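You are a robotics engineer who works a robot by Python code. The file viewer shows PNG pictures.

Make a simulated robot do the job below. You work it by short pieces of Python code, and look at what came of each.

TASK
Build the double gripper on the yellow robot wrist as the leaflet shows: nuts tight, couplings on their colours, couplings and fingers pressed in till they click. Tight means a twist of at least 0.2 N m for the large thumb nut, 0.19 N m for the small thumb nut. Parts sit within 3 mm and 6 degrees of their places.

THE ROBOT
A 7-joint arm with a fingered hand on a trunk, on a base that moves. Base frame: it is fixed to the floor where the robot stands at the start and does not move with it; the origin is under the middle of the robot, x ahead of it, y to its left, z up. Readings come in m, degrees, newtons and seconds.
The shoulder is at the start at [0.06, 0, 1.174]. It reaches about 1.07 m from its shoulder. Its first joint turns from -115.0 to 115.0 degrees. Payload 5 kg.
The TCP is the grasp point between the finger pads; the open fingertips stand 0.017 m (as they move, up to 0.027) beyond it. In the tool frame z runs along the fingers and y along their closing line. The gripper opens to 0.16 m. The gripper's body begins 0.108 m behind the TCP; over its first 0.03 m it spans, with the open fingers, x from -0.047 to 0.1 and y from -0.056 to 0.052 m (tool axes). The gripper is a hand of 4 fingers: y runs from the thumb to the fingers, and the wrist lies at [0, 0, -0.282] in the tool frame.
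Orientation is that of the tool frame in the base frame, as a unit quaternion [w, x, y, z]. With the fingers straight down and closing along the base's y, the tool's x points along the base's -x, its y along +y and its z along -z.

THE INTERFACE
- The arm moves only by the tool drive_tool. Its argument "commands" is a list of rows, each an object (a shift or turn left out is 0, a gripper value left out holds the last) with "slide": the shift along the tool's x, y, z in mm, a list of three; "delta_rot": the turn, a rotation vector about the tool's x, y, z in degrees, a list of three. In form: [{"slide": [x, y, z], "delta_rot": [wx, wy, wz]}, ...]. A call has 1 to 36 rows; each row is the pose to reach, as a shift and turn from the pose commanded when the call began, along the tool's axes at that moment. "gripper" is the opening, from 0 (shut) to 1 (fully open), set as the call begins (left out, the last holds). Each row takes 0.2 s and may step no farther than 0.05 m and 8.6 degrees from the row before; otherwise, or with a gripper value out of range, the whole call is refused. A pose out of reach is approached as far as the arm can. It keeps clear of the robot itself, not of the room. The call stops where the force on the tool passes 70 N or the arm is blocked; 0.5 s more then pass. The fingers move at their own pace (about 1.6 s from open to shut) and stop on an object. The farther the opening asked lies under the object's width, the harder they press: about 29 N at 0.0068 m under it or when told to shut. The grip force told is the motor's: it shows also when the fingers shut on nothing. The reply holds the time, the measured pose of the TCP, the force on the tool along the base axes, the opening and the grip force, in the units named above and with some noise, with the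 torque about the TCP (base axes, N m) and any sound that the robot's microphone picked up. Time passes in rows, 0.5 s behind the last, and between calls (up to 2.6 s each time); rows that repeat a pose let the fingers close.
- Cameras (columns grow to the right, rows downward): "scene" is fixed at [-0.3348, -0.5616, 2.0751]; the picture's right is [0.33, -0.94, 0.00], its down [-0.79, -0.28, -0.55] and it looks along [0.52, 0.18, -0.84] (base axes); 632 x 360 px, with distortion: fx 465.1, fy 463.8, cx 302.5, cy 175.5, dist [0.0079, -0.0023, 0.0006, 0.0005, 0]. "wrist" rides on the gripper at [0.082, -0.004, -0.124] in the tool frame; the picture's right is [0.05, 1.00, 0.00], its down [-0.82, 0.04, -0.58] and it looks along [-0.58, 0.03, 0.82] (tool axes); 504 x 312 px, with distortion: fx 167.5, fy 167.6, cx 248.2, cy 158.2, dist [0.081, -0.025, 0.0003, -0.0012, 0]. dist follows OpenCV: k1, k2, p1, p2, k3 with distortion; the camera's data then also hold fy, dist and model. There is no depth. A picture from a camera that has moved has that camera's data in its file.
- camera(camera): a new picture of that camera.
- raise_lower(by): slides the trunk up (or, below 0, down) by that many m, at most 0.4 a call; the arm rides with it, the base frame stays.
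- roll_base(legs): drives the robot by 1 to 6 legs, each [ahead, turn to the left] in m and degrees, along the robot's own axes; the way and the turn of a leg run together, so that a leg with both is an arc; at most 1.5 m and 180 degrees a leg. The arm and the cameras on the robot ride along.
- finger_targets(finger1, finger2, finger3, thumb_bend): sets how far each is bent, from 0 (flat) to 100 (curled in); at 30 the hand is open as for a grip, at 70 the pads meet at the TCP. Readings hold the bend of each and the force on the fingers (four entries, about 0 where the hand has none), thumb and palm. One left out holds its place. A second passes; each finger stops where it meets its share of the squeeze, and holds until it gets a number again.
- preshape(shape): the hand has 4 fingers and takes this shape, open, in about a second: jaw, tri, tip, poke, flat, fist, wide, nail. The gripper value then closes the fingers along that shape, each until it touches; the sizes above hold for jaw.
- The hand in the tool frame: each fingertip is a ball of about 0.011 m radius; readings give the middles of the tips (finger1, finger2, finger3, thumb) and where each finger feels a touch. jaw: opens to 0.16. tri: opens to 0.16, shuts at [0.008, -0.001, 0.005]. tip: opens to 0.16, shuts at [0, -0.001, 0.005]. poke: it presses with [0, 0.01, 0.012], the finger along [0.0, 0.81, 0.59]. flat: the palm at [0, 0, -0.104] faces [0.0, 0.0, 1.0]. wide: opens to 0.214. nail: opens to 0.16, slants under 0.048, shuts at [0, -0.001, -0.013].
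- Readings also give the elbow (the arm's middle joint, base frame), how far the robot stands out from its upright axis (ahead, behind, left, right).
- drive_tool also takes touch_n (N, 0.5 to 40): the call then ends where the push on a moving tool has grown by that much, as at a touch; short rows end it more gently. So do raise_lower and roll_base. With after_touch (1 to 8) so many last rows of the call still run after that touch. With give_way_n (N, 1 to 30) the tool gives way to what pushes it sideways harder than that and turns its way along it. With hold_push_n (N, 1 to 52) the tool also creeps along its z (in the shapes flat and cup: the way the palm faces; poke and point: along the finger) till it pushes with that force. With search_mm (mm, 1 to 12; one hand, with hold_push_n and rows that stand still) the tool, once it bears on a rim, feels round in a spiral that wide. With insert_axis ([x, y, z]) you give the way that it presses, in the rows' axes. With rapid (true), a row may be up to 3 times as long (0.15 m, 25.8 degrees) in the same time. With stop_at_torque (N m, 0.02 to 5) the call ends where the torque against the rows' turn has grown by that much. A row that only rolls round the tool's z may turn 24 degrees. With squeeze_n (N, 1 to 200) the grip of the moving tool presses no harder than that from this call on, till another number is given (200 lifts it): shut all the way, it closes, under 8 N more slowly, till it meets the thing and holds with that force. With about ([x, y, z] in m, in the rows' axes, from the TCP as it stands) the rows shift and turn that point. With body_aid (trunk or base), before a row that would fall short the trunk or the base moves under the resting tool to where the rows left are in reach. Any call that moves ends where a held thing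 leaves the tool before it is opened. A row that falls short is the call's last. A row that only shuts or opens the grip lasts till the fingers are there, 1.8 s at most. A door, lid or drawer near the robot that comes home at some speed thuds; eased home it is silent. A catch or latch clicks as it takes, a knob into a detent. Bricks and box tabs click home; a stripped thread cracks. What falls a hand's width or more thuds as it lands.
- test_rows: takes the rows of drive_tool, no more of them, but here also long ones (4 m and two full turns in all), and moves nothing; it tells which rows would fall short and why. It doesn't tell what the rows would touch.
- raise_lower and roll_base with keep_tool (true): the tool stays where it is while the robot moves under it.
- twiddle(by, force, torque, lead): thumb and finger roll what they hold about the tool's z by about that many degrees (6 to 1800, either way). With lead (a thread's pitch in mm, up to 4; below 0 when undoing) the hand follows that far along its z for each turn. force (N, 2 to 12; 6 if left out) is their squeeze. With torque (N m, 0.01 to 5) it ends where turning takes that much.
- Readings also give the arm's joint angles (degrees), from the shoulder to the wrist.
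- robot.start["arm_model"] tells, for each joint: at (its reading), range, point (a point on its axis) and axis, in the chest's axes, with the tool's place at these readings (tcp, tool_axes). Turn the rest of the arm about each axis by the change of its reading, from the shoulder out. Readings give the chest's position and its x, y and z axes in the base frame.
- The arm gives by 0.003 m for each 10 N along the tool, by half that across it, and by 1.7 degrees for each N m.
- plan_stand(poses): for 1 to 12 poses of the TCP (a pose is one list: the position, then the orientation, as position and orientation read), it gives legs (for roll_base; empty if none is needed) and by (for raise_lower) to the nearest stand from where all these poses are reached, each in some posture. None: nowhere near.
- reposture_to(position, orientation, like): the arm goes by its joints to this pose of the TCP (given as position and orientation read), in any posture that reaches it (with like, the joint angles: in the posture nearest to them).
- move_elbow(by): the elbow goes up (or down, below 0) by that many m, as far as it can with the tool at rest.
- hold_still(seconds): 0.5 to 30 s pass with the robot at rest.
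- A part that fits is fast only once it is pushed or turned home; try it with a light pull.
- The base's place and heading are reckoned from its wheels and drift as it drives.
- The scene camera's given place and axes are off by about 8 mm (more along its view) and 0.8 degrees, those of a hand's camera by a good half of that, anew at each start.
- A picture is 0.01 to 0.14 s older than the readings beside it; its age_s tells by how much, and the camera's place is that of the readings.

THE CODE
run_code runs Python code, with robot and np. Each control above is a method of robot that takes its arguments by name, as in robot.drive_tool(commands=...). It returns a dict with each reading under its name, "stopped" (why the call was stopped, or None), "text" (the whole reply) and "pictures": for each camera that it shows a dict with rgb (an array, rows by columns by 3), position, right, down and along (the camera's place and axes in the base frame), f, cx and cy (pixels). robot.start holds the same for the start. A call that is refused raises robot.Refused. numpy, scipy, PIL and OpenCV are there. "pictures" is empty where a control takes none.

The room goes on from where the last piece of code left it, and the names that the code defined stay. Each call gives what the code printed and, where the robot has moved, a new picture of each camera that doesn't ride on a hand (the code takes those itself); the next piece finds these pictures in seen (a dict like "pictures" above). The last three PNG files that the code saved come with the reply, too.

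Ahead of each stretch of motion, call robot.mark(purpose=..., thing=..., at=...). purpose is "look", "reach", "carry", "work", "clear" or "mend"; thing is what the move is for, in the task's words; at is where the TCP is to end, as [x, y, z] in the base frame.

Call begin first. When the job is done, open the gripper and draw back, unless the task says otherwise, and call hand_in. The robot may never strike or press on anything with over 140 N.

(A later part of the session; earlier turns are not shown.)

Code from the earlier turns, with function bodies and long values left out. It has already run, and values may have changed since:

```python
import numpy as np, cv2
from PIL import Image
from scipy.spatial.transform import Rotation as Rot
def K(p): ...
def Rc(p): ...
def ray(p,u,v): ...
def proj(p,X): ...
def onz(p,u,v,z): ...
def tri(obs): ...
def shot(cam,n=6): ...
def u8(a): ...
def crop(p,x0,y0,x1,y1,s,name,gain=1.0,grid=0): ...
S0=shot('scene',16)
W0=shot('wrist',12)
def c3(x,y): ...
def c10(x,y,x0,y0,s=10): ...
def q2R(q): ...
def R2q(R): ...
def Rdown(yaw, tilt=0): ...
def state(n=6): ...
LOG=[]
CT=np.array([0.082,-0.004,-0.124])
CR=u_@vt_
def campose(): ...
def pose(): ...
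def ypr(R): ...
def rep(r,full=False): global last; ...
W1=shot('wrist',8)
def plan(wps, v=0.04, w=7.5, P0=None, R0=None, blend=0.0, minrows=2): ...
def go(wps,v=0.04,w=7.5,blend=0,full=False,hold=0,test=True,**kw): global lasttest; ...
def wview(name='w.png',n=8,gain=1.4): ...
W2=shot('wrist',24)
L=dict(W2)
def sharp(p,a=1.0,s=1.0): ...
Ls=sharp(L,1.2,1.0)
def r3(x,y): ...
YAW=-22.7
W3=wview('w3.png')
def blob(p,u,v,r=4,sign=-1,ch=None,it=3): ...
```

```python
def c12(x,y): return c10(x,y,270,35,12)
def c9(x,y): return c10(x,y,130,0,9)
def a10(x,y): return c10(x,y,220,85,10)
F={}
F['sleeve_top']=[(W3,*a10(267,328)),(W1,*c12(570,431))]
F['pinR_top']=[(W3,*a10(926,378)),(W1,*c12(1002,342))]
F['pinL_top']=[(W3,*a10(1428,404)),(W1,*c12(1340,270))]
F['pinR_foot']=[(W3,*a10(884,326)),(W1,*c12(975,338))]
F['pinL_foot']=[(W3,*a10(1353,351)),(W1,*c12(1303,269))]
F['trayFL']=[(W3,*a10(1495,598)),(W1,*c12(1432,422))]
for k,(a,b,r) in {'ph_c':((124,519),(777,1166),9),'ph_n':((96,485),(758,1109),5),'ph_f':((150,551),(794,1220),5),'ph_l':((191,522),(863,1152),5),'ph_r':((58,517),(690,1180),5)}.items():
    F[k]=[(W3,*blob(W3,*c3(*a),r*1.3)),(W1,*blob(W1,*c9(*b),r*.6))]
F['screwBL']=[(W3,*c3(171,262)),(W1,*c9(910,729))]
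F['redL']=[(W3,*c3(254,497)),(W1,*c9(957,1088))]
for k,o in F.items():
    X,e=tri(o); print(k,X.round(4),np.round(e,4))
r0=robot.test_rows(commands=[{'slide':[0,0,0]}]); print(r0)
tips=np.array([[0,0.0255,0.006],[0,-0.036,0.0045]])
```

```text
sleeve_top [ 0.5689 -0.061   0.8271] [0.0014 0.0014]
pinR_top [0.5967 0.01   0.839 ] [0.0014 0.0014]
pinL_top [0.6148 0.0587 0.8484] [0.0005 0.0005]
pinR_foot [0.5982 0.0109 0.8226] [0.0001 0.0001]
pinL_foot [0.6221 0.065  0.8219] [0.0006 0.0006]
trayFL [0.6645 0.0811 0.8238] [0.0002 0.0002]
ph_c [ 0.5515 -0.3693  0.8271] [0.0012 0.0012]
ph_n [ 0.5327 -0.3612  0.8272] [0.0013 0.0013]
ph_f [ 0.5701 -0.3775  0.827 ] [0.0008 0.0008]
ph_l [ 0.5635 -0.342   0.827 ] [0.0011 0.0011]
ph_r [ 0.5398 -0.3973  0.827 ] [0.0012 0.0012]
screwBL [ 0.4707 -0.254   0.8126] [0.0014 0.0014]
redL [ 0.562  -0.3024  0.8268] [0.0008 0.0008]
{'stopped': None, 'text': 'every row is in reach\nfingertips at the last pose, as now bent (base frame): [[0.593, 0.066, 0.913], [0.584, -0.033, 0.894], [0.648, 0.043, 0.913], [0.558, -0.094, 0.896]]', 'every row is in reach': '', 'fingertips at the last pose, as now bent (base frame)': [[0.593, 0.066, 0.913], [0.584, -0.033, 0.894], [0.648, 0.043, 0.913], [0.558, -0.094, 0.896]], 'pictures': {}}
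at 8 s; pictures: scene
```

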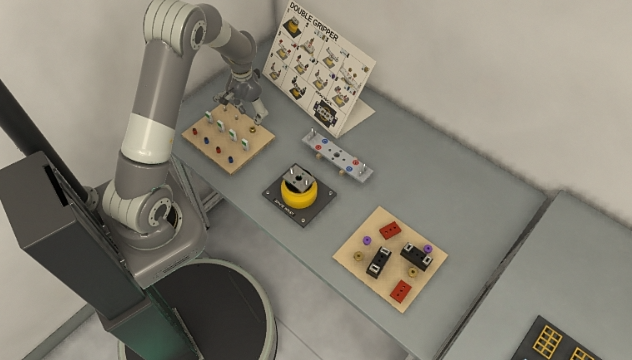

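```python
from scipy.optimize import least_squares
def und(p,uv):
    return cv2.undistortPointsIter(np.array(uv,float).reshape(-1,1,2),K(p),np.array(p['dist'],float),None,None,(cv2.TERM_CRITERIA_COUNT|cv2.TERM_CRITERIA_EPS,50,1e-9)).reshape(-1,2)
def dist_(p,n):
    q=dict(p); q['position']=np.zeros(3); q['right'],q['down'],q['along']=np.eye(3); return proj(q,np.c_[np.atleast_2d(n),np.ones(len(np.atleast_2d(n)))])
def edge(p,a,b,t0=0.05,t1=0.95,hw=3,ch=(1/3,1/3,1/3),sign=0):
    g=p['rgb'].astype(np.float32)@np.array(ch,np.float32); a=np.array(a,float);b=np.array(b,float); L_=np.linalg.norm(b-a); d=(b-a)/L_; n=np.array([-d[1],d[0]])
    ts=np.arange(t0*L_,t1*L_,0.5); ss=np.arange(-hw,hw+.01,.1)
    Pn=a+ts[:,None,None]*d+ss[None,:,None]*n
    G=cv2.remap(g,Pn[...,0].astype(np.float32),Pn[...,1].astype(np.float32),cv2.INTER_CUBIC,borderMode=cv2.BORDER_REPLICATE)
    from scipy.ndimage import gaussian_filter1d as gf
    D=gf(G,5,axis=1,order=1,mode='nearest')
    if sign==0: m=D.mean(0); sign=np.sign(m[np.abs(m).argmax()])
    i=(D*sign).argmax(1); pts=a+ts[:,None]*d+ss[i][:,None]*n
    N=und(p,pts); vx,vy,x0,y0=cv2.fitLine(N.astype(np.float32)*p['f'],cv2.DIST_HUBER,0.3,0.001,0.001).ravel()
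    return np.cross([x0/p['f'],y0/p['f'],1],[x0/p['f']+vx,y0/p['f']+vy,1])
def corner(p,c,a,b,ta=(.1,.9),tb=(.1,.9),**kw):
    l1=edge(p,c,a,*ta,**kw); l2=edge(p,c,b,*tb,**kw); x=np.cross(l1,l2); return tuple(dist_(p,x[:2]/x[2])[0])
RB=(1,0,-1)
V={'S0':S0,'W0':W0,'W1':W1,'W2':W2,'W3':W3}
O={}
def ob(k,v,uv,s=0.3): O.setdefault(k,{})[v]=(float(uv[0]),float(uv[1]),s)
def r4(x,y): return ((2015-x+.5)/4-.5,(1247-y+.5)/4-.5)
# tray left
q=[c3(546,402),c3(678,301),c3(826,409),c3(694,519)]
ob('tL_NL','S0',corner(S0,q[0],q[1],q[3],ch=(1,0,0),hw=2),.5);ob('tL_FL','S0',corner(S0,q[1],q[0],q[2],ta=(.05,.3),ch=(1,0,0),hw=2),.4);ob('tL_FR','S0',corner(S0,q[2],q[1],q[3],ch=(1,0,0),hw=2),.5)
q=[c3(810,178),c3(712,392),c3(455,280),c3(488,3),c3(525,5)]
ob('tL_NL','W0',corner(W0,q[0],q[1],q[4],ch=(1,0,0),hw=2));ob('tL_FL','W0',corner(W0,q[1],q[0],q[2],ch=(1,0,0),hw=2));ob('tL_FR','W0',corner(W0,q[2],q[1],q[3],ch=(1,0,0),hw=2))
q=[c12(1432,422),c12(188,676),c12(163,20),c12(1545,20)]
ob('tL_FL','W1',corner(W1,q[0],q[1],q[3],ch=(1,0,0),hw=2));ob('tL_FR','W1',corner(W1,q[1],q[0],q[2],ch=(1,0,0),hw=2))
q=[c3(1109,434),c3(575,408),c3(508,10),c3(1190,290)]
ob('tL_FL','W3',corner(W3,q[0],q[1],q[3],ta=(.03,.22),ch=(1,0,0),hw=2));ob('tL_FR','W3',corner(W3,q[1],q[0],q[2],ta=(.17,.43),ch=(1,0,0),hw=2))
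for k in('ph_c','ph_n','ph_f','ph_l','ph_r'):
    s=.5 if k=='ph_c' else .25
    ob(k,'W3',F[k][0][1:],s);ob(k,'W1',F[k][1][1:],s)
for k,(a,b,r) in {'ph_c':((867,398),(503,800),6),'ph_n':((828,437),(488,721),3),'ph_f':((907,362),(515,882),3),'ph_l':((797,350),(648,861),3),'ph_r':((937,446),(353,746),3)}.items():
    s=.5 if k=='ph_c' else .25
    ob(k,'S0',blob(S0,*c10(*a,250,115),r*.8),s); ob(k,'W0',blob(W0,*c10(*b,0,0),r*1.3),s)
RED=(1,-.5,-.5);BLU=(-.8,-.2,1)
for k,(a,b,c,d,ch) in {'redL':((684,323),(815,865),(957,1088),(254,497),RED),'blueL':((749,261),(826,990),(981,1182),None,BLU),'redR':((1056,474),(189,749),(604,1243),None,RED),'blueR':((992,538),(160,605),(570,1152),None,BLU)}.items():
    ob(k,'S0',blob(S0,*c10(*a,250,115),4.7,1,ch),.25);ob(k,'W0',blob(W0,*c10(*b,0,0),8,1,ch),.25);ob(k,'W1',blob(W1,*c9(*c),5.5,1,ch),.25)
    if d: ob(k,'W3',blob(W3,*c3(*d),11,1,ch),.25)
ob('scBL','W0',blob(W0,*c10(875,440,0,0),6,1),.4);ob('scBL','W1',blob(W1,*c9(910,729),4.5,1),.4);ob('scBL','W3',blob(W3,*c3(171,262),10,1),.4)
for k,(a,b) in {'scNL':((177,776),(778,125)),'scNR':((532,1054),(181,255)),'scBR':((806,781),(420,817))}.items():
    ob(k,'S0',blob(S0,*c10(*a,250,115),3.5,1),.4);ob(k,'W1',blob(W1,*c9(*b),5,1),.4)
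for k,(a,b,r) in {'fl_c':((488,632),(483,551),2),'fl_n':((443,672),(443,437),1),'fl_f':((531,587),(519,655),1)}.items():
    ob(k,'S0',blob(S0,*c10(*a,250,115),2.5*r),.3);ob(k,'W1',blob(W1,*c9(*b),4.2*r),.25)
# leaflet corners
ob('lfBR','W2',corner(W2,r4(1814,1156),r4(1500,1130),r4(1797,800),hw=2.5));ob('lfBL','W2',corner(W2,r4(496,1068),r4(800,1082),r4(530,780),hw=2.5))
ob('lfBR','W1',corner(W1,r3(797,509),r3(600,518),r3(797,370),hw=2));ob('lfBR','W0',corner(W0,c3(260,332),c3(370,385),c3(130,458),hw=2));ob('lfBL','W0',corner(W0,c3(656,515),c3(500,445),c3(610,625),hw=2))
ob('lfBL','S0',corner(S0,c3(786,217),c3(900,317),c3(815,140),hw=2),.4)
# right tray
q=[c10(595,103,320,195),c10(1285,600,320,195),c10(826,1190,320,195),c10(120,615,320,195)]
q1=[r3(1084,570),r3(1317,532),r3(1257,861),r3(1500,800),r3(1345,575)]
ob('tR_FL','S0',corner(S0,q[0],q[1],q[3],ch=(1,0,0),hw=2),.4);ob('tR_NL','S0',corner(S0,q[3],q[0],q[2],ch=(1,0,0),hw=2),.5)
ob('tR_FL','W1',corner(W1,q1[0],q1[1],q1[2],ch=(1,0,0),hw=2),.4);ob('tR_NL','W1',corner(W1,q1[2],q1[0],q1[3],ch=(1,0,0),hw=2),.4)
ob('sleeve_top','W3',a10(267,328));ob('sleeve_top','W1',c12(570,431));ob('sleeve_top','W0',c10(412,957,140,0),.5)
ob('pinR_top','W3',a10(926,378));ob('pinR_top','W1',c12(1002,342),.5);ob('pinR_top','W0',c10(707,1092,140,0),.5);ob('pinR_top','S0',c10(795,320,170,90,12),.5)
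ob('pinL_top','W3',a10(1428,404));ob('pinL_top','W1',c12(1340,270),.5);ob('pinL_top','W0',c10(901,1186,140,0),.5);ob('pinL_top','S0',c10(655,212,170,90,12),.5)
ZG={'trayL':['tL_NL','tL_FL','tL_FR'],'plate':['ph_c','ph_n','ph_f','ph_l','ph_r','redL','blueL','redR','blueR'],'sc':['scBL','scNL','scNR','scBR'],'fl':['fl_c','fl_n','fl_f'],'lf':['lfBR','lfBL'],'trayR':['tR_FL','tR_NL'],'pin':['pinR_top','pinL_top']}
def corr(p,dt,dr,bt=None,br=None):
    q=dict(p); R_=Rc(p); u_,s_,vt_=np.linalg.svd(R_); R_=u_@vt_
    c=np.array(p['position'])+R_@dt; R_=R_@Rot.from_rotvec(dr).as_matrix()
    if bt is not None:
        c=c+bt; R_=Rot.from_rotvec(br).as_matrix()@R_
    q['position']=c; q['right'],q['down'],q['along']=R_.T; return q
MOUNT=np.zeros(6); SC=np.zeros(6); PT={}; VE={}
def cv_(name):
    if name[0]=='S': return corr(V[name],SC[:3],SC[3:])
    e=VE.get(name,np.zeros(6)); return corr(V[name],MOUNT[:3],MOUNT[3:],e[:3],e[3:])
def cw(p): return corr(p,MOUNT[:3],MOUNT[3:])
ZP={}
def BA(verbose=True,sv=(0.0007,0.08)):
    global MOUNT,SC
    keys=[k for k in O if len(O[k])>=2 or any(k in g for g in ZG.values())]; wv=[v for v in V if v[0]!='S' and any(v in O[k] for k in keys)]
    X0=[]
    for k in keys:
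        if k in PT: X0.append(PT[k])
        elif len(O[k])>=2: X0.append(tri([(cv_(v),*o[:2]) for v,o in O[k].items()])[0])
        else: v,o=list(O[k].items())[0]; X0.append(onz(cv_(v),o[0],o[1],0.82))
    x0=np.r_[MOUNT,SC,np.concatenate([VE.get(v,np.zeros(6)) for v in wv]),np.ravel(X0)]
    idx={v:[i for i,k in enumerate(keys) if v in O[k]] for v in V}; obs={v:np.array([O[keys[i]][v] for i in idx[v]]) for v in V}
    def f(x,ret=False):
        m=x[:6];sc=x[6:12];ve=x[12:12+6*len(wv)].reshape(-1,6);X=x[12+6*len(wv):].reshape(-1,3)
        res=[m[:3]/.003,m[3:]/np.radians(.35),sc[:3]/np.array([.008,.008,.015]),sc[3:]/np.radians(.8)];rr={}
        for v in V:
            if not idx[v]: continue
            if v[0]=='S': q=corr(V[v],sc[:3],sc[3:])
            else:
                e=ve[wv.index(v)]; q=corr(V[v],m[:3],m[3:],e[:3],e[3:])
                res+=[e/np.r_[.003,.003,sv[0],np.radians([sv[1],sv[1],.4])]] if v=='W0' else [e/np.r_[[sv[0]]*3,[np.radians(sv[1])]*3]]
            d=proj(q,X[idx[v]])-obs[v][:,:2]; rr[v]=d; z=(d/obs[v][:,2:]).ravel(); res.append(np.sign(z)*np.sqrt(8*(np.sqrt(1+z*z/4)-1)))
        for gn,g in ZG.items():
            z=np.array([X[keys.index(k),2] for k in g if k in keys])
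            if len(z): 
                res.append((z-z.mean())/.0002)
                if gn in ZP: res.append([(z.mean()-ZP[gn][0])/ZP[gn][1]])
        return rr if ret else np.concatenate(res)
    s=least_squares(f,x0,x_scale=0.001); x=s.x; C=np.linalg.inv(s.jac.T@s.jac); sd=np.sqrt(np.diag(C))
    MOUNT=x[:6];SC=x[6:12]
    for i,v in enumerate(wv): VE[v]=x[12+6*i:18+6*i]
    n0=12+6*len(wv)
    for i,k in enumerate(keys): PT[k]=x[n0+3*i:n0+3*i+3]
    print('cost',round(s.cost,1),'mount mm',(MOUNT[:3]*1e3).round(1),'+-',(sd[:3]*1e3).round(1),'deg',np.degrees(MOUNT[3:]).round(2),'+-',np.degrees(sd[3:6]).round(2),'tool-frame mm',(CR@MOUNT[:3]*1e3).round(1))
    rr=f(x,True)
    for v in rr:
        bad=[(keys[i],d.round(1).tolist()) for i,d in zip(idx[v],rr[v]) if np.linalg.norm(d)>.8]
        print(v,len(idx[v]),'rms',np.sqrt((rr[v]**2).mean()).round(2),(VE[v][:3]*1e3).round(1) if v in VE else '',np.degrees(VE[v][3:]).round(2) if v in VE else '',bad)
    if verbose:
        for i,k in enumerate(keys):
            if verbose is True or any(k.startswith(a) for a in verbose): print(k,PT[k].round(4),(sd[n0+3*i:n0+3*i+3]*1e3).round(1))
BA()
```

```text
cost 15.6 mount mm [ 0.1 -0.2  0.8] +- [2.5 2.1 1.9] deg [-0.03 -0.13  0.32] +- [0.17 0.15 0.15] tool-frame mm [-0.2  0.1  0.8]
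S0 23 rms 0.17   []
W0 18 rms 0.22 [ 1.4 -1.6  0.2] [-0.01  0.01 -0.42] [('scBL', [-0.5, -0.6])]
W1 24 rms 0.09 [0.4 0.1 0.1] [ 0.03 -0.03 -0.02] []
W2 2 rms 0.06 [0.1 0.2 0.3] [ 0.02 -0.02 -0.  ] []
W3 12 rms 0.12 [-0.6 -0.3 -0.6] [-0.04  0.02  0.04] []
tL_NL [0.4794 0.169  0.8134] [2.5 2.7 2.6]
tL_FL [0.6724 0.0848 0.8134] [2.6 2.8 2.5]
tL_FR [ 0.5727 -0.1448  0.8134] [2.3 2.7 2.5]
ph_c [ 0.5503 -0.3692  0.8262] [2.4 2.8 2.4]
ph_n [ 0.5319 -0.3614  0.8262] [2.3 2.7 2.3]
ph_f [ 0.569  -0.3777  0.8262] [2.4 2.8 2.4]
ph_l [ 0.5627 -0.3422  0.8262] [2.3 2.7 2.3]
ph_r [ 0.5388 -0.3971  0.8262] [2.4 2.8 2.4]
redL [ 0.5613 -0.3026  0.8262] [2.3 2.7 2.3]
blueL [ 0.5932 -0.3162  0.8262] [2.4 2.7 2.4]
redR [ 0.5401 -0.437   0.8262] [2.4 2.8 2.4]
blueR [ 0.509  -0.4233  0.8262] [2.4 2.8 2.4]
scBL [ 0.4702 -0.2528  0.8126] [2.3 2.7 2.5]
scNL [ 0.3508 -0.2007  0.8125] [2.4 2.6 2.5]
scNR [ 0.2911 -0.3382  0.8125] [2.5 2.7 2.5]
scBR [ 0.4076 -0.3896  0.8125] [2.5 2.8 2.5]
fl_c [ 0.3809 -0.295   0.899 ] [2.3 2.5 2.4]
fl_n [ 0.3623 -0.2868  0.899 ] [2.3 2.5 2.4]
fl_f [ 0.3997 -0.303   0.899 ] [2.3 2.5 2.4]
lfBR [ 0.6342 -0.3474  0.8013] [2.2 2.9 2.9]
lfBL [0.8523 0.0133 0.8013] [2.6 2.8 2.9]
tR_FL [ 0.4184 -0.547   0.8032] [2.8 3.1 2.8]
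tR_NL [ 0.2088 -0.4546  0.8032] [2.8 2.9 2.8]
sleeve_top [ 0.5697 -0.0614  0.8266] [2.4 2.6 3. ]
pinR_top [0.6018 0.0119 0.8306] [2.5 2.6 2.9]
pinL_top [0.6261 0.0668 0.8306] [2.6 2.8 2.9]
at 8 s; pictures: none, as the robot has not moved
```

```python
def overlay(p,x0,y0,x1,y1,s,name,curves=(),pts=(),gain=1.5,grid=10):
    im=crop(p,x0,y0,x1,y1,s,name,gain,grid)
    for C,col in curves:
        uv=(proj(p,C)-[x0,y0]+.5)*s-.5; cv2.polylines(im,[np.round(uv*16).astype(np.int32)],False,col,1,cv2.LINE_AA,4)
    for X,col in pts:
        uv=((proj(p,X)[0]-[x0,y0]+.5)*s-.5); cv2.drawMarker(im,(int(round(uv[0])),int(round(uv[1]))),col,cv2.MARKER_CROSS,12,1)
    Image.fromarray(im).save(name)
def ball(p,c,r=0.011):
    d=c-p['position']; L_=np.linalg.norm(d); d/=L_; a=np.cross(d,[0.3,0.2,1]);a/=np.linalg.norm(a);b=np.cross(d,a);t=np.linspace(0,2*np.pi,60)[:,None]
    return c+r/np.sqrt(1-(r/L_)**2)*(np.cos(t)*a+np.sin(t)*b)
def circ(c,r):
    t=np.linspace(0,2*np.pi,60); return np.array(c)+r*np.c_[np.cos(t),np.sin(t),0*t]
q=cw(W3); P3,R3=W3['P'],W3['R']
tp=[R3.T@(np.array(t)-[0.5731,-0.059,0.9]) for t in r0['fingertips at the last pose, as now bent (base frame)']]; print(np.round(tp,4))
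overlay(q,160,95,340,190,9,'a.png',[(ball(q,P3+R3@t),(0,255,0)) for t in tp]+[(circ(PT['sleeve_top'],.01),(255,0,0))],gain=2)
q=cw(W2)
overlay(q,90,105,200,190,10,'b.png',[(ball(q,W2['P']+W2['R']@np.array([0.0003,-0.0935,0.0036])),(0,255,0))],gain=2.5)
overlay(q,320,105,430,190,10,'c.png',[(ball(q,W2['P']+W2['R']@np.array([0,0.0903,0.0055])),(0,255,0))],gain=2.5)
```

```text
[[ 2.950e-02  1.231e-01 -1.330e-02]
 [-1.000e-04  2.820e-02  6.000e-03]
 [-3.010e-02  1.229e-01 -1.310e-02]
 [ 5.000e-04 -3.810e-02  4.100e-03]]
at 8 s; pictures: a.png, b.png, c.png
```

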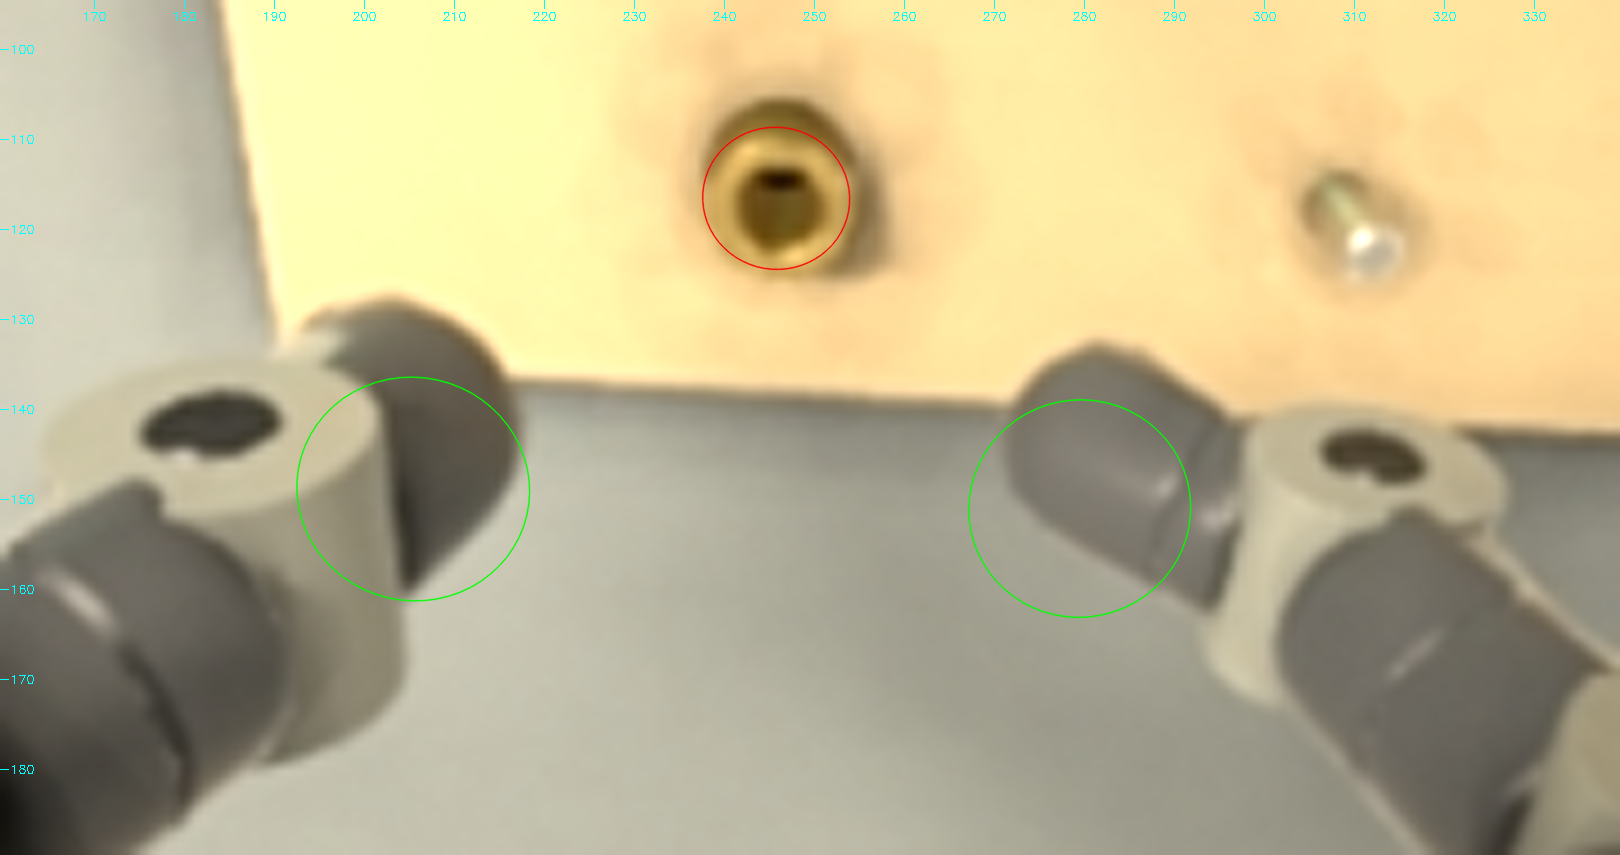

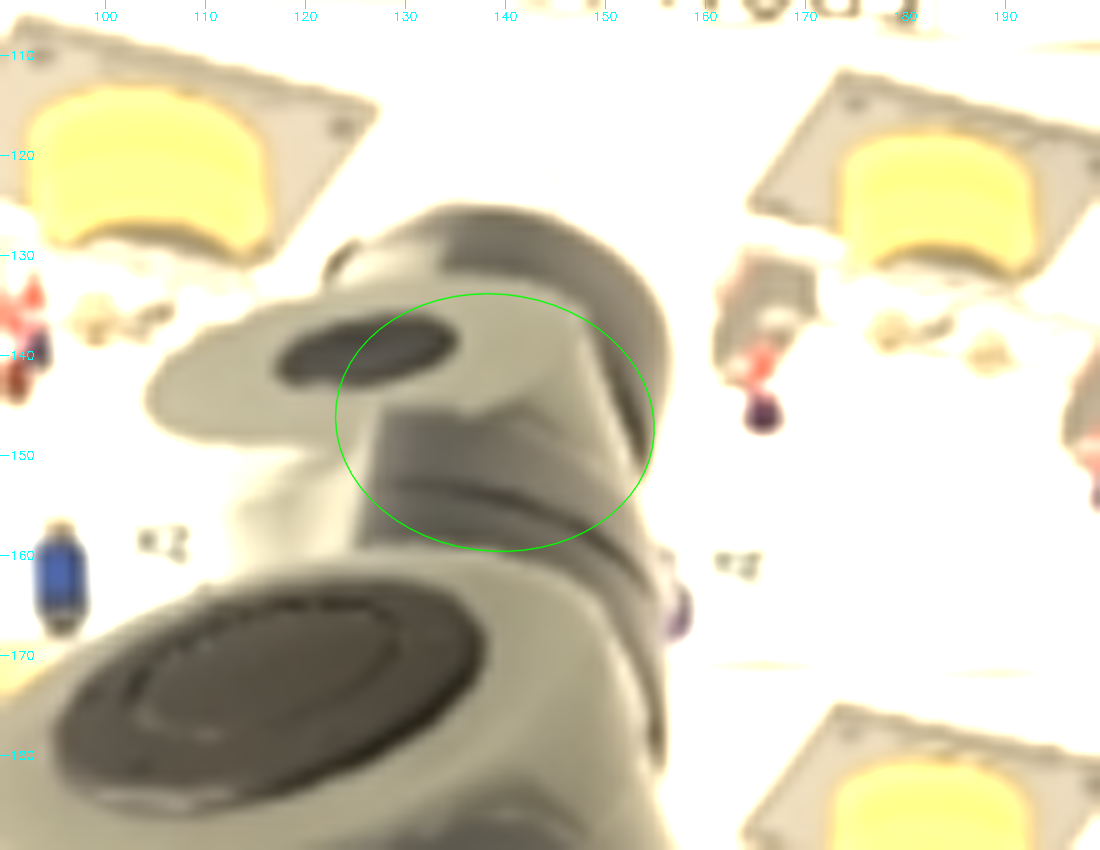

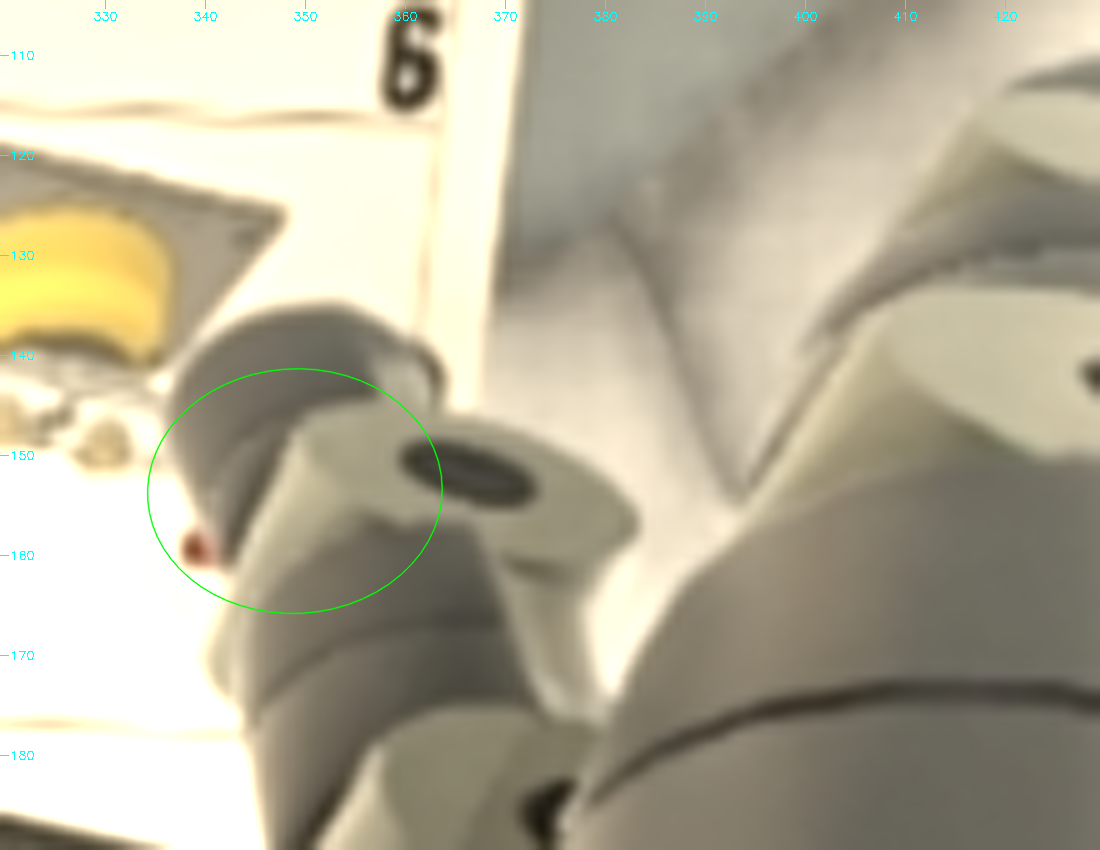

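```python
crop(W3,175,20,450,80,6,'a.png',1.3,10)
crop(W1,285,5,420,55,12,'b.png',1.2,10)
```

```text
at 8 s; pictures: a.png, b.png
```

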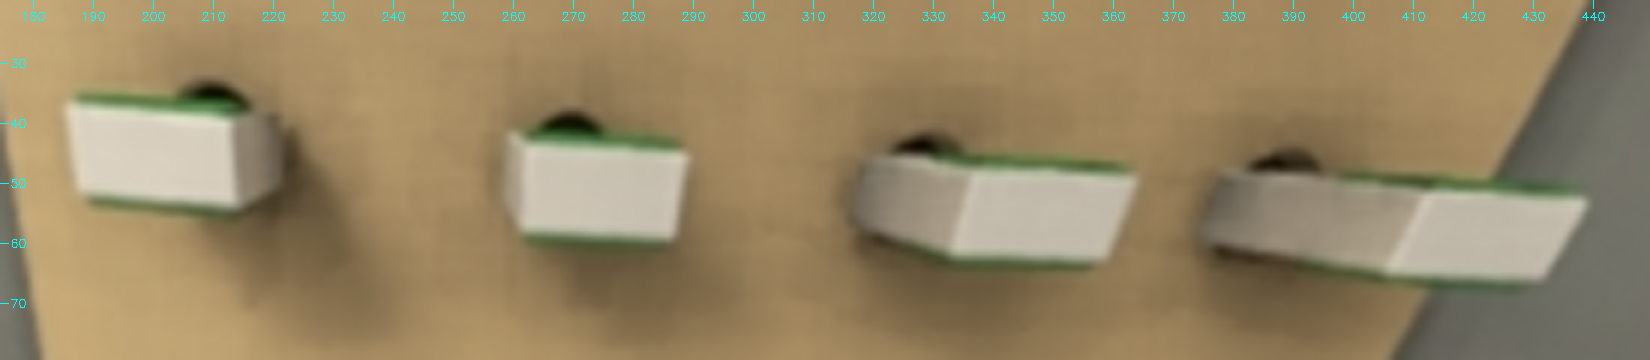

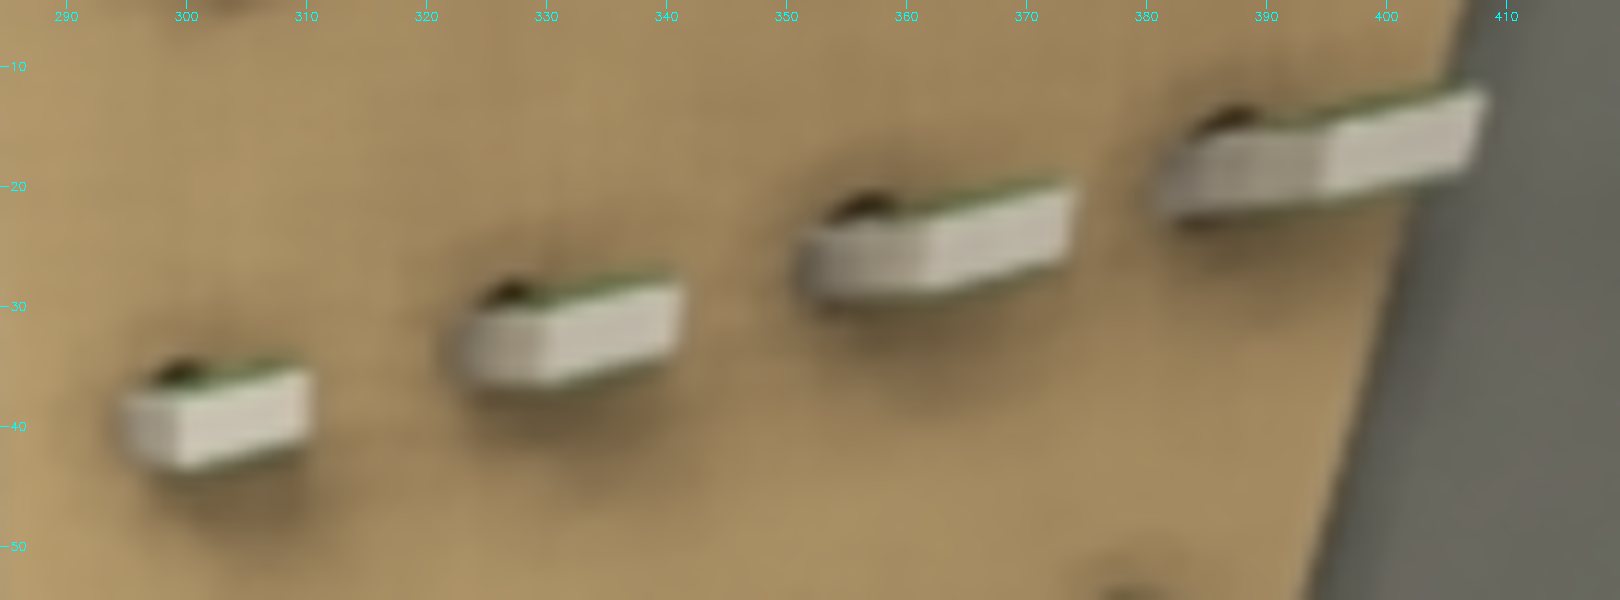

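```python
f3=[[(67,102),(229,113),(236,205),(80,191)],[(524,139),(689,152),(673,237),(523,231)],[(973,167),(1138,175),(1106,259),(949,253)],[(1428,192),(1588,199),(1543,279),(1386,272)]]
f1=[[(180,394),(311,370),(310,439),(181,472)],[(547,310),(684,283),(673,352),(549,385)],[(931,216),(1077,186),(1064,258),(930,291)],[(1333,122),(1486,92),(1463,168),(1319,200)]]
for i in range(4):
    ob(f'wf{i}','W3',c10(*np.mean(f3[i],0),175,20,6)); ob(f'wf{i}','W1',c10(*np.mean(f1[i],0),285,5,12))
for i,(a,b) in enumerate([((897,603),(243,614)),((740,491),(520,755)),((593,384),(770,885)),((452,274),(992,996))]):
    ob(f'wf{i}','S0',c10(*a,170,90,12),.5); ob(f'wf{i}','W0',c10(*b,140,0),.5)
ZG['wf']=[f'wf{i}' for i in range(4)]
BA(verbose=['wf','sleeve'])
U=np.array([np.sin(np.radians(YAW)),-np.cos(np.radians(YAW)),0]); Vv=np.array([np.cos(np.radians(YAW)),np.sin(np.radians(YAW)),0])
for i in range(4):
    C=np.array([onz(cv_('W3'),*c10(*a,175,20,6),PT['wf0'][2]) for a in f3[i]])-PT['sleeve_top']; print((np.c_[C@U,C@Vv]*1e3).round(1).tolist())
```

```text
cost 19.8 mount mm [0.2 0.1 0.5] +- [2.5 2.1 1.9] deg [ 0.03 -0.12  0.31] +- [0.16 0.14 0.15] tool-frame mm [-0.4  0.3  0.4]
S0 27 rms 0.22   [('pinR_top', [-0.4, -0.8])]
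W0 22 rms 0.23 [ 1.6 -1.6  0.1] [-0.01  0.01 -0.42] [('scBL', [-0.5, -0.7])]
W1 28 rms 0.1 [0.4 0.1 0.1] [ 0.01 -0.04 -0.01] []
W2 2 rms 0.05 [0.1 0.2 0.3] [ 0.02 -0.02 -0.  ] []
W3 16 rms 0.11 [-0.5 -0.2 -0.4] [-0.03  0.04  0.03] []
sleeve_top [ 0.5696 -0.0611  0.8269] [2.3 2.6 2.9]
wf0 [ 0.4898 -0.0699  0.8601] [2.2 2.5 2.4]
wf1 [ 0.5138 -0.015   0.8601] [2.2 2.5 2.4]
wf2 [0.5376 0.0398 0.8601] [2.3 2.6 2.4]
wf3 [0.5616 0.0946 0.8601] [2.3 2.6 2.4]
[[49.1, -74.8], [28.5, -75.0], [28.5, -65.2], [49.2, -65.5]]
[[-9.9, -74.3], [-31.8, -73.8], [-31.6, -64.4], [-10.8, -64.3]]
[[-69.5, -73.3], [-91.3, -73.0], [-91.5, -63.5], [-69.9, -63.7]]
[[-129.8, -72.1], [-151.2, -72.1], [-151.5, -62.7], [-129.8, -62.9]]
at 8 s; pictures: none, as the robot has not moved
```

```python
Rg=Rdown(YAW-35); s_=PT['sleeve_top']
Pg=np.array([s_[0],s_[1],0.862])+Rg@np.array([0,0.004,0])
r=go([(Pg,Rg)],w=7,full=True)
W4=wview('w4.png'); V['W4']=W4
print(W4['P'],ypr(W4['R']),(LOG[-1][1].T@(LOG[-1][2]-LOG[-1][0])).round(4))
```

```text
TEST every row is in reach
fingertips at the last pose, as now bent (base frame): [[0.66, 0.032, 0.873], [0.596, -0.043, 0.854], [0.691, -0.018, 0.873], [0.539, -0.078, 0.857]]
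time: 9.9
position: [0.5713, -0.0592, 0.8603]
orientation: [-0.003, 0.485, 0.875, -0.002]
ft_force: [0.1, -0.1, 0.1]
ft_torque: [0.02, 0.01, -0.01]
grip_width: 0.0404
grip_force: 0.1
shape: tip
bend: [1.0, 60.0, 1.0, 60.0]
finger forces: [0.0, 0.0, 0.0, 0.0, 0.1, 0.0]
fingertips: [[0.0305, 0.125, -0.0151], [0.0, 0.0311, 0.0058], [-0.0302, 0.1249, -0.0158], [0.0004, -0.033, 0.004]]
joint angles: [-31.8, 39.2, 2.2, 107.3, -12.8, 39.4, -42.6]
elbow: [0.325, -0.0566, 1.4473]
joints allow a turn about the tool's z of: [300.0, -160.0]
trunk travel left (down, up): [-0.783, 0.207]
robot x, y, heading: [-0.0004, -0.0015, -36.2]
stands out: [0.586, 0.302, 0.434, 0.345]
chest position: [0.0007, 0.0009, 1.1734]
chest axes: [[0.8075, -0.5899, 0.0], [0.5899, 0.8075, -0.0002], [0.0001, 0.0002, 1.0]]
[ 0.57154639 -0.06104896  0.86146246] [-57.85   0.08  -0.43] [ 0.0805 -0.0049 -0.125 ]
at 10 s; pictures: scene, w4.png
```

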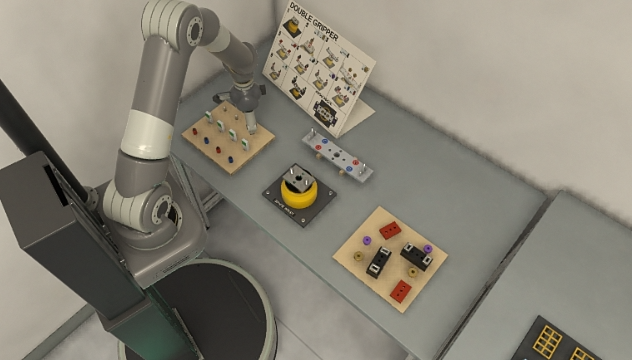

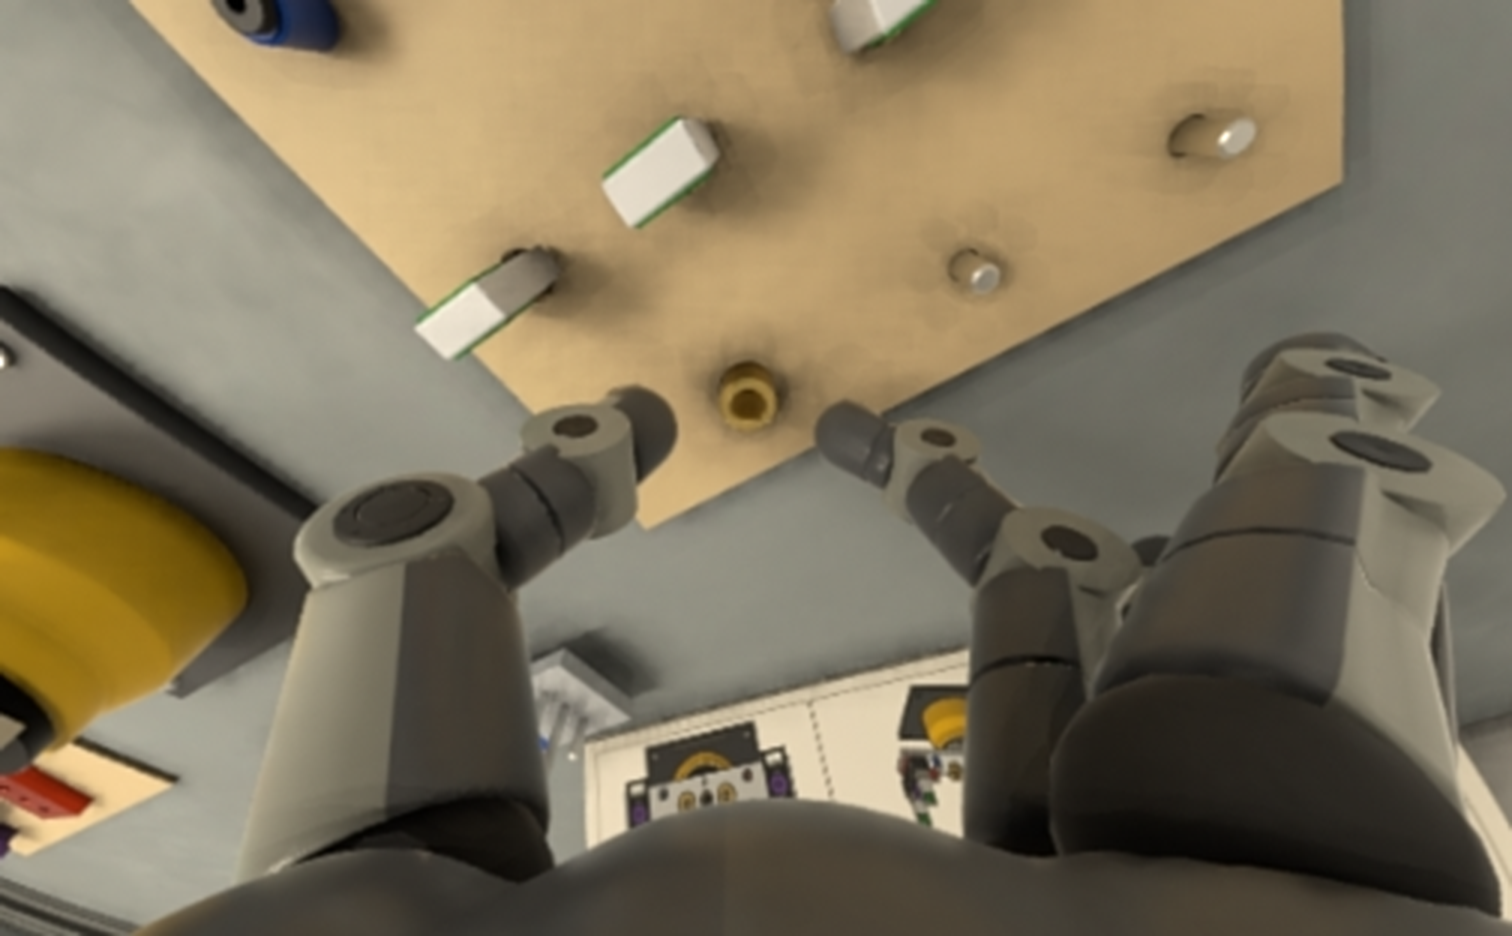

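```python
q=[c3(1343,181),c3(648,528),c3(1343,10),c3(140,8)]
ob('tL_FL','W4',corner(W4,q[0],q[1],q[2],ta=(.03,.6),ch=(1,0,0),hw=2));ob('tL_FR','W4',corner(W4,q[1],q[0],q[3],ta=(.02,.22),tb=(.5,.95),ch=(1,0,0),hw=2))
ob('pinR_top','W4',blob(W4,*c3(985,277),8,1,(-.5,0,1)));ob('pinL_top','W4',blob(W4,*c3(1236,137),10,1,(-.5,0,1)))
ob('pinR_top','W3',blob(W3,*a10(926,378),6,1,(-.5,0,1)));ob('pinL_top','W3',blob(W3,*a10(1428,404),6,1,(-.5,0,1)))
crop(W4,130,25,350,160,7,'a.png',1.4,10)
print(O['pinR_top'],O['pinL_top'])
```

```text
{'W3': (311.36930531047403, 121.73341807492356, 0.3), 'W1': (353.0416666666667, 63.04166666666667, 0.5), 'W0': (210.25, 108.75, 0.5), 'S0': (235.79166666666669, 116.20833333333333, 0.5), 'W4': (327.1473806762945, 91.75229213583536, 0.3)} {'W3': (362.06794454446293, 124.6471677151101, 0.3), 'W1': (381.2083333333333, 57.04166666666667, 0.5), 'W0': (229.65, 118.15, 0.5), 'S0': (224.125, 107.20833333333333, 0.5), 'W4': (411.07200059108357, 45.28762566719559, 0.3)}
at 10 s; pictures: a.png
```

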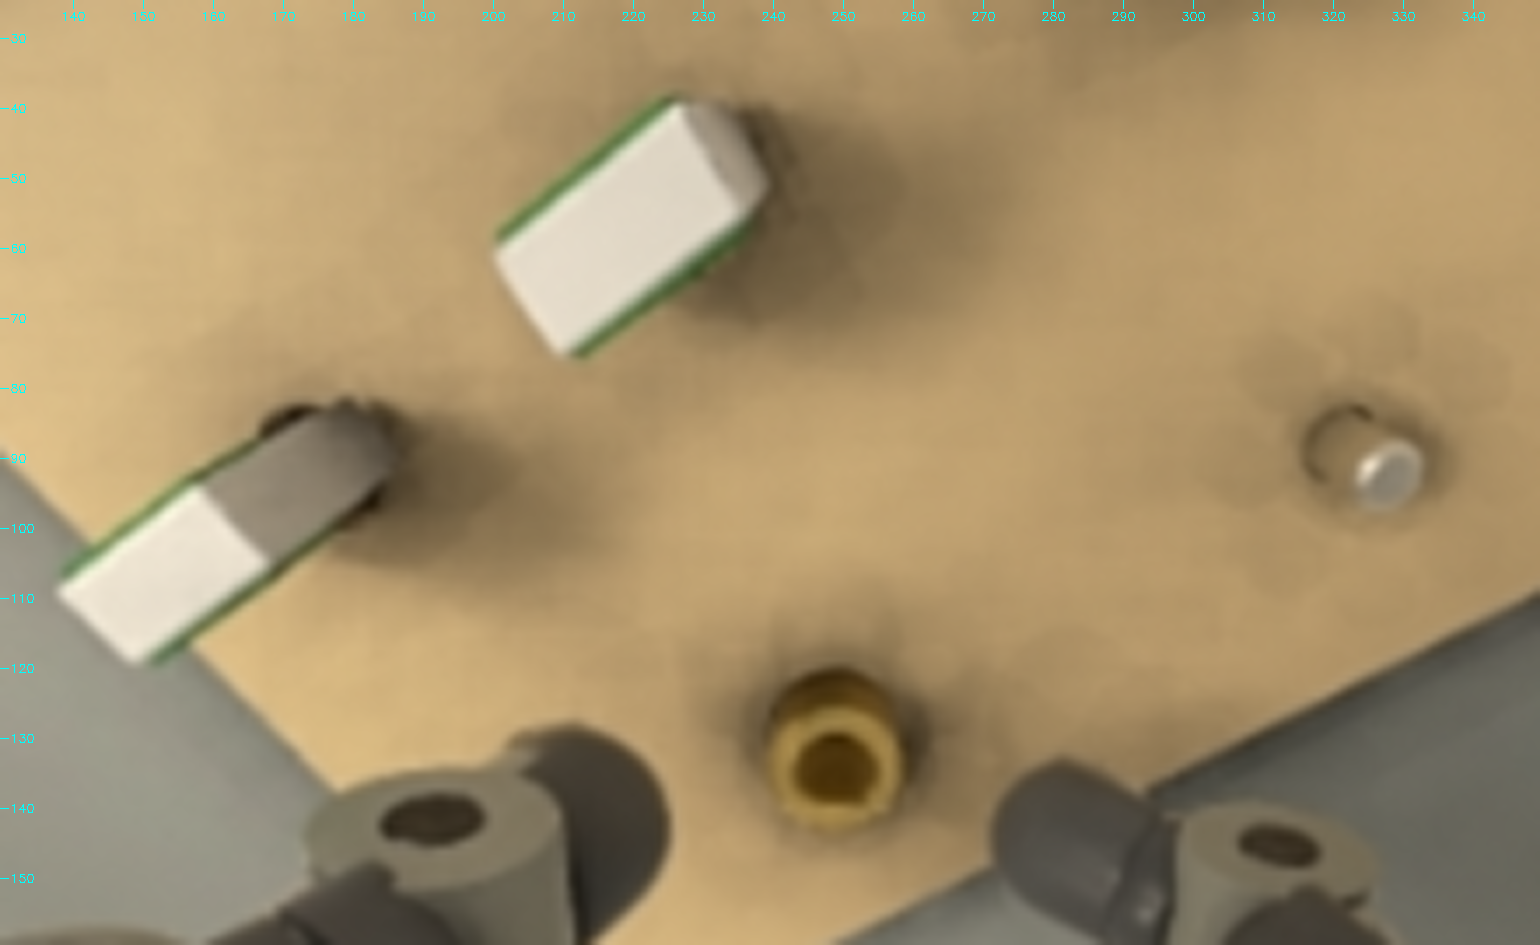

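```python
def c7(x,y): return c10(x,y,130,25,7)
def quadc(p,pts,z=0.86): return tuple(proj(p,np.mean([onz(p,*a,z) for a in pts],0))[0])
ob('wf0','W4',quadc(W4,[c7(*a) for a in [(56,591),(198,484),(272,562),(135,667)]]))
ob('wf1','W4',quadc(W4,[c7(*a) for a in [(492,256),(677,101),(742,216),(561,358)]]))
for i in range(4): ob(f'wf{i}','W3',quadc(W3,[c10(*a,175,20,6) for a in f3[i]]))
ob('sleeve_top','W4',c7(836,768))
BA(verbose=['wf','sleeve','pin','tL','fl'])
q=cw(W4); P3,R3=W4['P'],W4['R']
overlay(q,180,105,320,175,10,'a.png',[(ball(q,P3+R3@np.array(t)),(0,255,0)) for t in last['fingertips']]+[(circ(PT['sleeve_top'],.01),(255,0,0))],gain=2)
print(R3.T@(PT['sleeve_top']-P3))
```

```text
cost 20.5 mount mm [-0.2  1.5  1.6] +- [1.4 1.7 1.6] deg [ 0.   -0.15  0.37] +- [0.14 0.13 0.14] tool-frame mm [-2.1 -0.1  0.4]
S0 27 rms 0.19   []
W0 22 rms 0.24 [ 1.5 -1.7  0.2] [-0.03  0.01 -0.43] [('scBL', [-0.5, -0.7])]
W1 28 rms 0.1 [0.4 0.2 0.1] [ 0.03 -0.04 -0.02] []
W2 2 rms 0.04 [0.2 0.2 0.1] [ 0.02 -0.02 -0.  ] []
W3 16 rms 0.13 [-0.4 -0.1 -0.6] [-0.03  0.03  0.01] []
W4 7 rms 0.09 [-0.3 -0.3  0.1] [-0.01  0.    0.02] []
tL_NL [0.4813 0.1685 0.8131] [1.7 1.7 2.3]
tL_FL [0.6744 0.0842 0.8131] [1.6 1.6 2.3]
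tL_FR [ 0.5741 -0.1457  0.8131] [1.5 1.5 2.2]
fl_c [ 0.3821 -0.2962  0.8983] [1.7 1.6 2.3]
fl_n [ 0.3634 -0.2879  0.8983] [1.7 1.6 2.3]
fl_f [ 0.4009 -0.3042  0.8983] [1.7 1.6 2.3]
sleeve_top [ 0.5718 -0.0622  0.8261] [1.5 1.4 2.4]
pinR_top [0.6039 0.0112 0.8287] [1.6 1.4 2.6]
pinL_top [0.6288 0.0668 0.8288] [1.7 1.6 2.6]
wf0 [ 0.4916 -0.0709  0.8596] [1.4 1.4 2.1]
wf1 [ 0.5157 -0.016   0.8596] [1.4 1.4 2.2]
wf2 [0.5396 0.0389 0.8596] [1.4 1.5 2.2]
wf3 [0.5637 0.0939 0.8596] [1.5 1.6 2.2]
[-0.0011503  -0.00018782  0.03534124]
at 10 s; pictures: a.png
```

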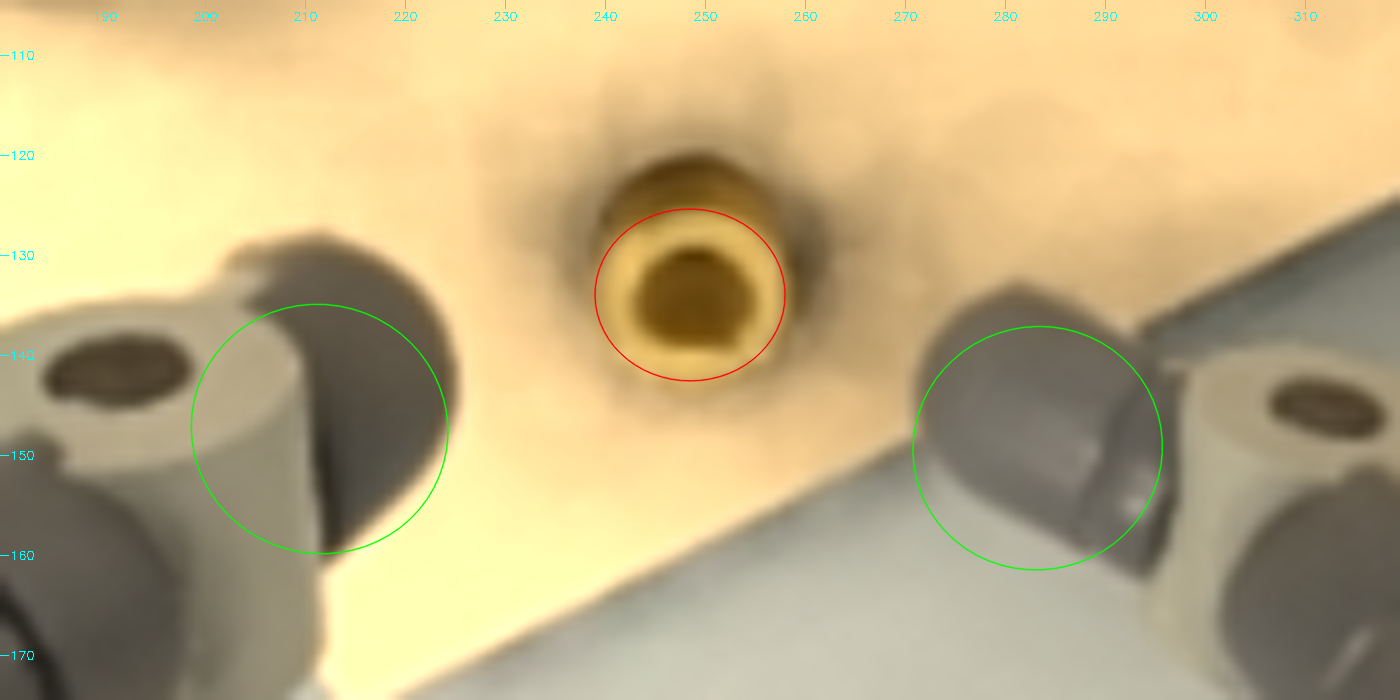

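```python
def rows_to(targets,P0=None,R0=None):
    if P0 is None: P0,R0=pose()
    return [{'slide':(R0.T@(np.array(p)-P0)*1000).round(2).tolist(),'delta_rot':np.degrees(Rot.from_matrix(R0.T@R).as_rotvec()).round(3).tolist()} for p,R in targets]
def down(xy,R,zs,**kw):
    return rep(robot.drive_tool(commands=rows_to([(np.array([xy[0],xy[1],z]),R) for z in zs]),**kw),kw.pop('full',False) if False else True)
Pg=PT['sleeve_top']+Rg@np.array([-0.001,0.001,0])
r=down(Pg,Rg,[0.855,0.848,0.842,0.839]+list(np.arange(0.838,0.8255,-0.001)),touch_n=2)
W5=wview('w5.png'); V['W5']=W5
print(W5['P'],ypr(W5['R']),(LOG[-1][1].T@(LOG[-1][2]-LOG[-1][0])).round(4))
q=cw(W5); P3,R3=W5['P'],W5['R']
overlay(q,180,105,320,185,10,'a.png',[(ball(q,P3+R3@np.array(t)),(0,255,0)) for t in last['fingertips']]+[(circ(PT['sleeve_top'],.01),(255,0,0))],gain=2)
```

```text
time: 12.7
position: [0.5725, -0.06, 0.8343]
orientation: [0.001, 0.484, 0.875, 0.001]
ft_force: [0.1, 0.0, 0.7]
ft_torque: [-0.03, 0.04, -0.01]
grip_width: 0.0399
grip_force: 0.0
shape: tip
bend: [1.0, 60.0, 1.0, 60.0]
finger forces: [0.1, 0.0, 0.0, 0.1, 0.7, 0.0]
fingertips: [[0.0305, 0.125, -0.0151], [0.0, 0.0311, 0.0058], [-0.0302, 0.1249, -0.0158], [0.0004, -0.033, 0.004]]
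touch: [-, -, -, [-0.0013, -0.0374, 0.0189]]
joint angles: [-31.5, 42.4, 2.4, 106.9, -12.1, 35.7, -41.6]
elbow: [0.3347, -0.0569, 1.4343]
joints allow a turn about the tool's z of: [290.0, -160.0]
trunk travel left (down, up): [-0.783, 0.207]
robot x, y, heading: [-0.0004, -0.0015, -36.2]
stands out: [0.588, 0.302, 0.435, 0.345]
chest position: [0.0007, 0.0008, 1.1734]
chest axes: [[0.8075, -0.5899, -0.0001], [0.5899, 0.8075, -0.0002], [0.0001, 0.0001, 1.0]]
stopped in row 10: the force on the tool changed by as much as was asked; the commanded pose now lies on the row's line, as far along as the tool got
[ 0.5743993  -0.0603108   0.83555105] [-57.74  -0.1    0.07] [ 0.0808 -0.0026 -0.1252]
at 13 s; pictures: scene, w5.png, a.png
```

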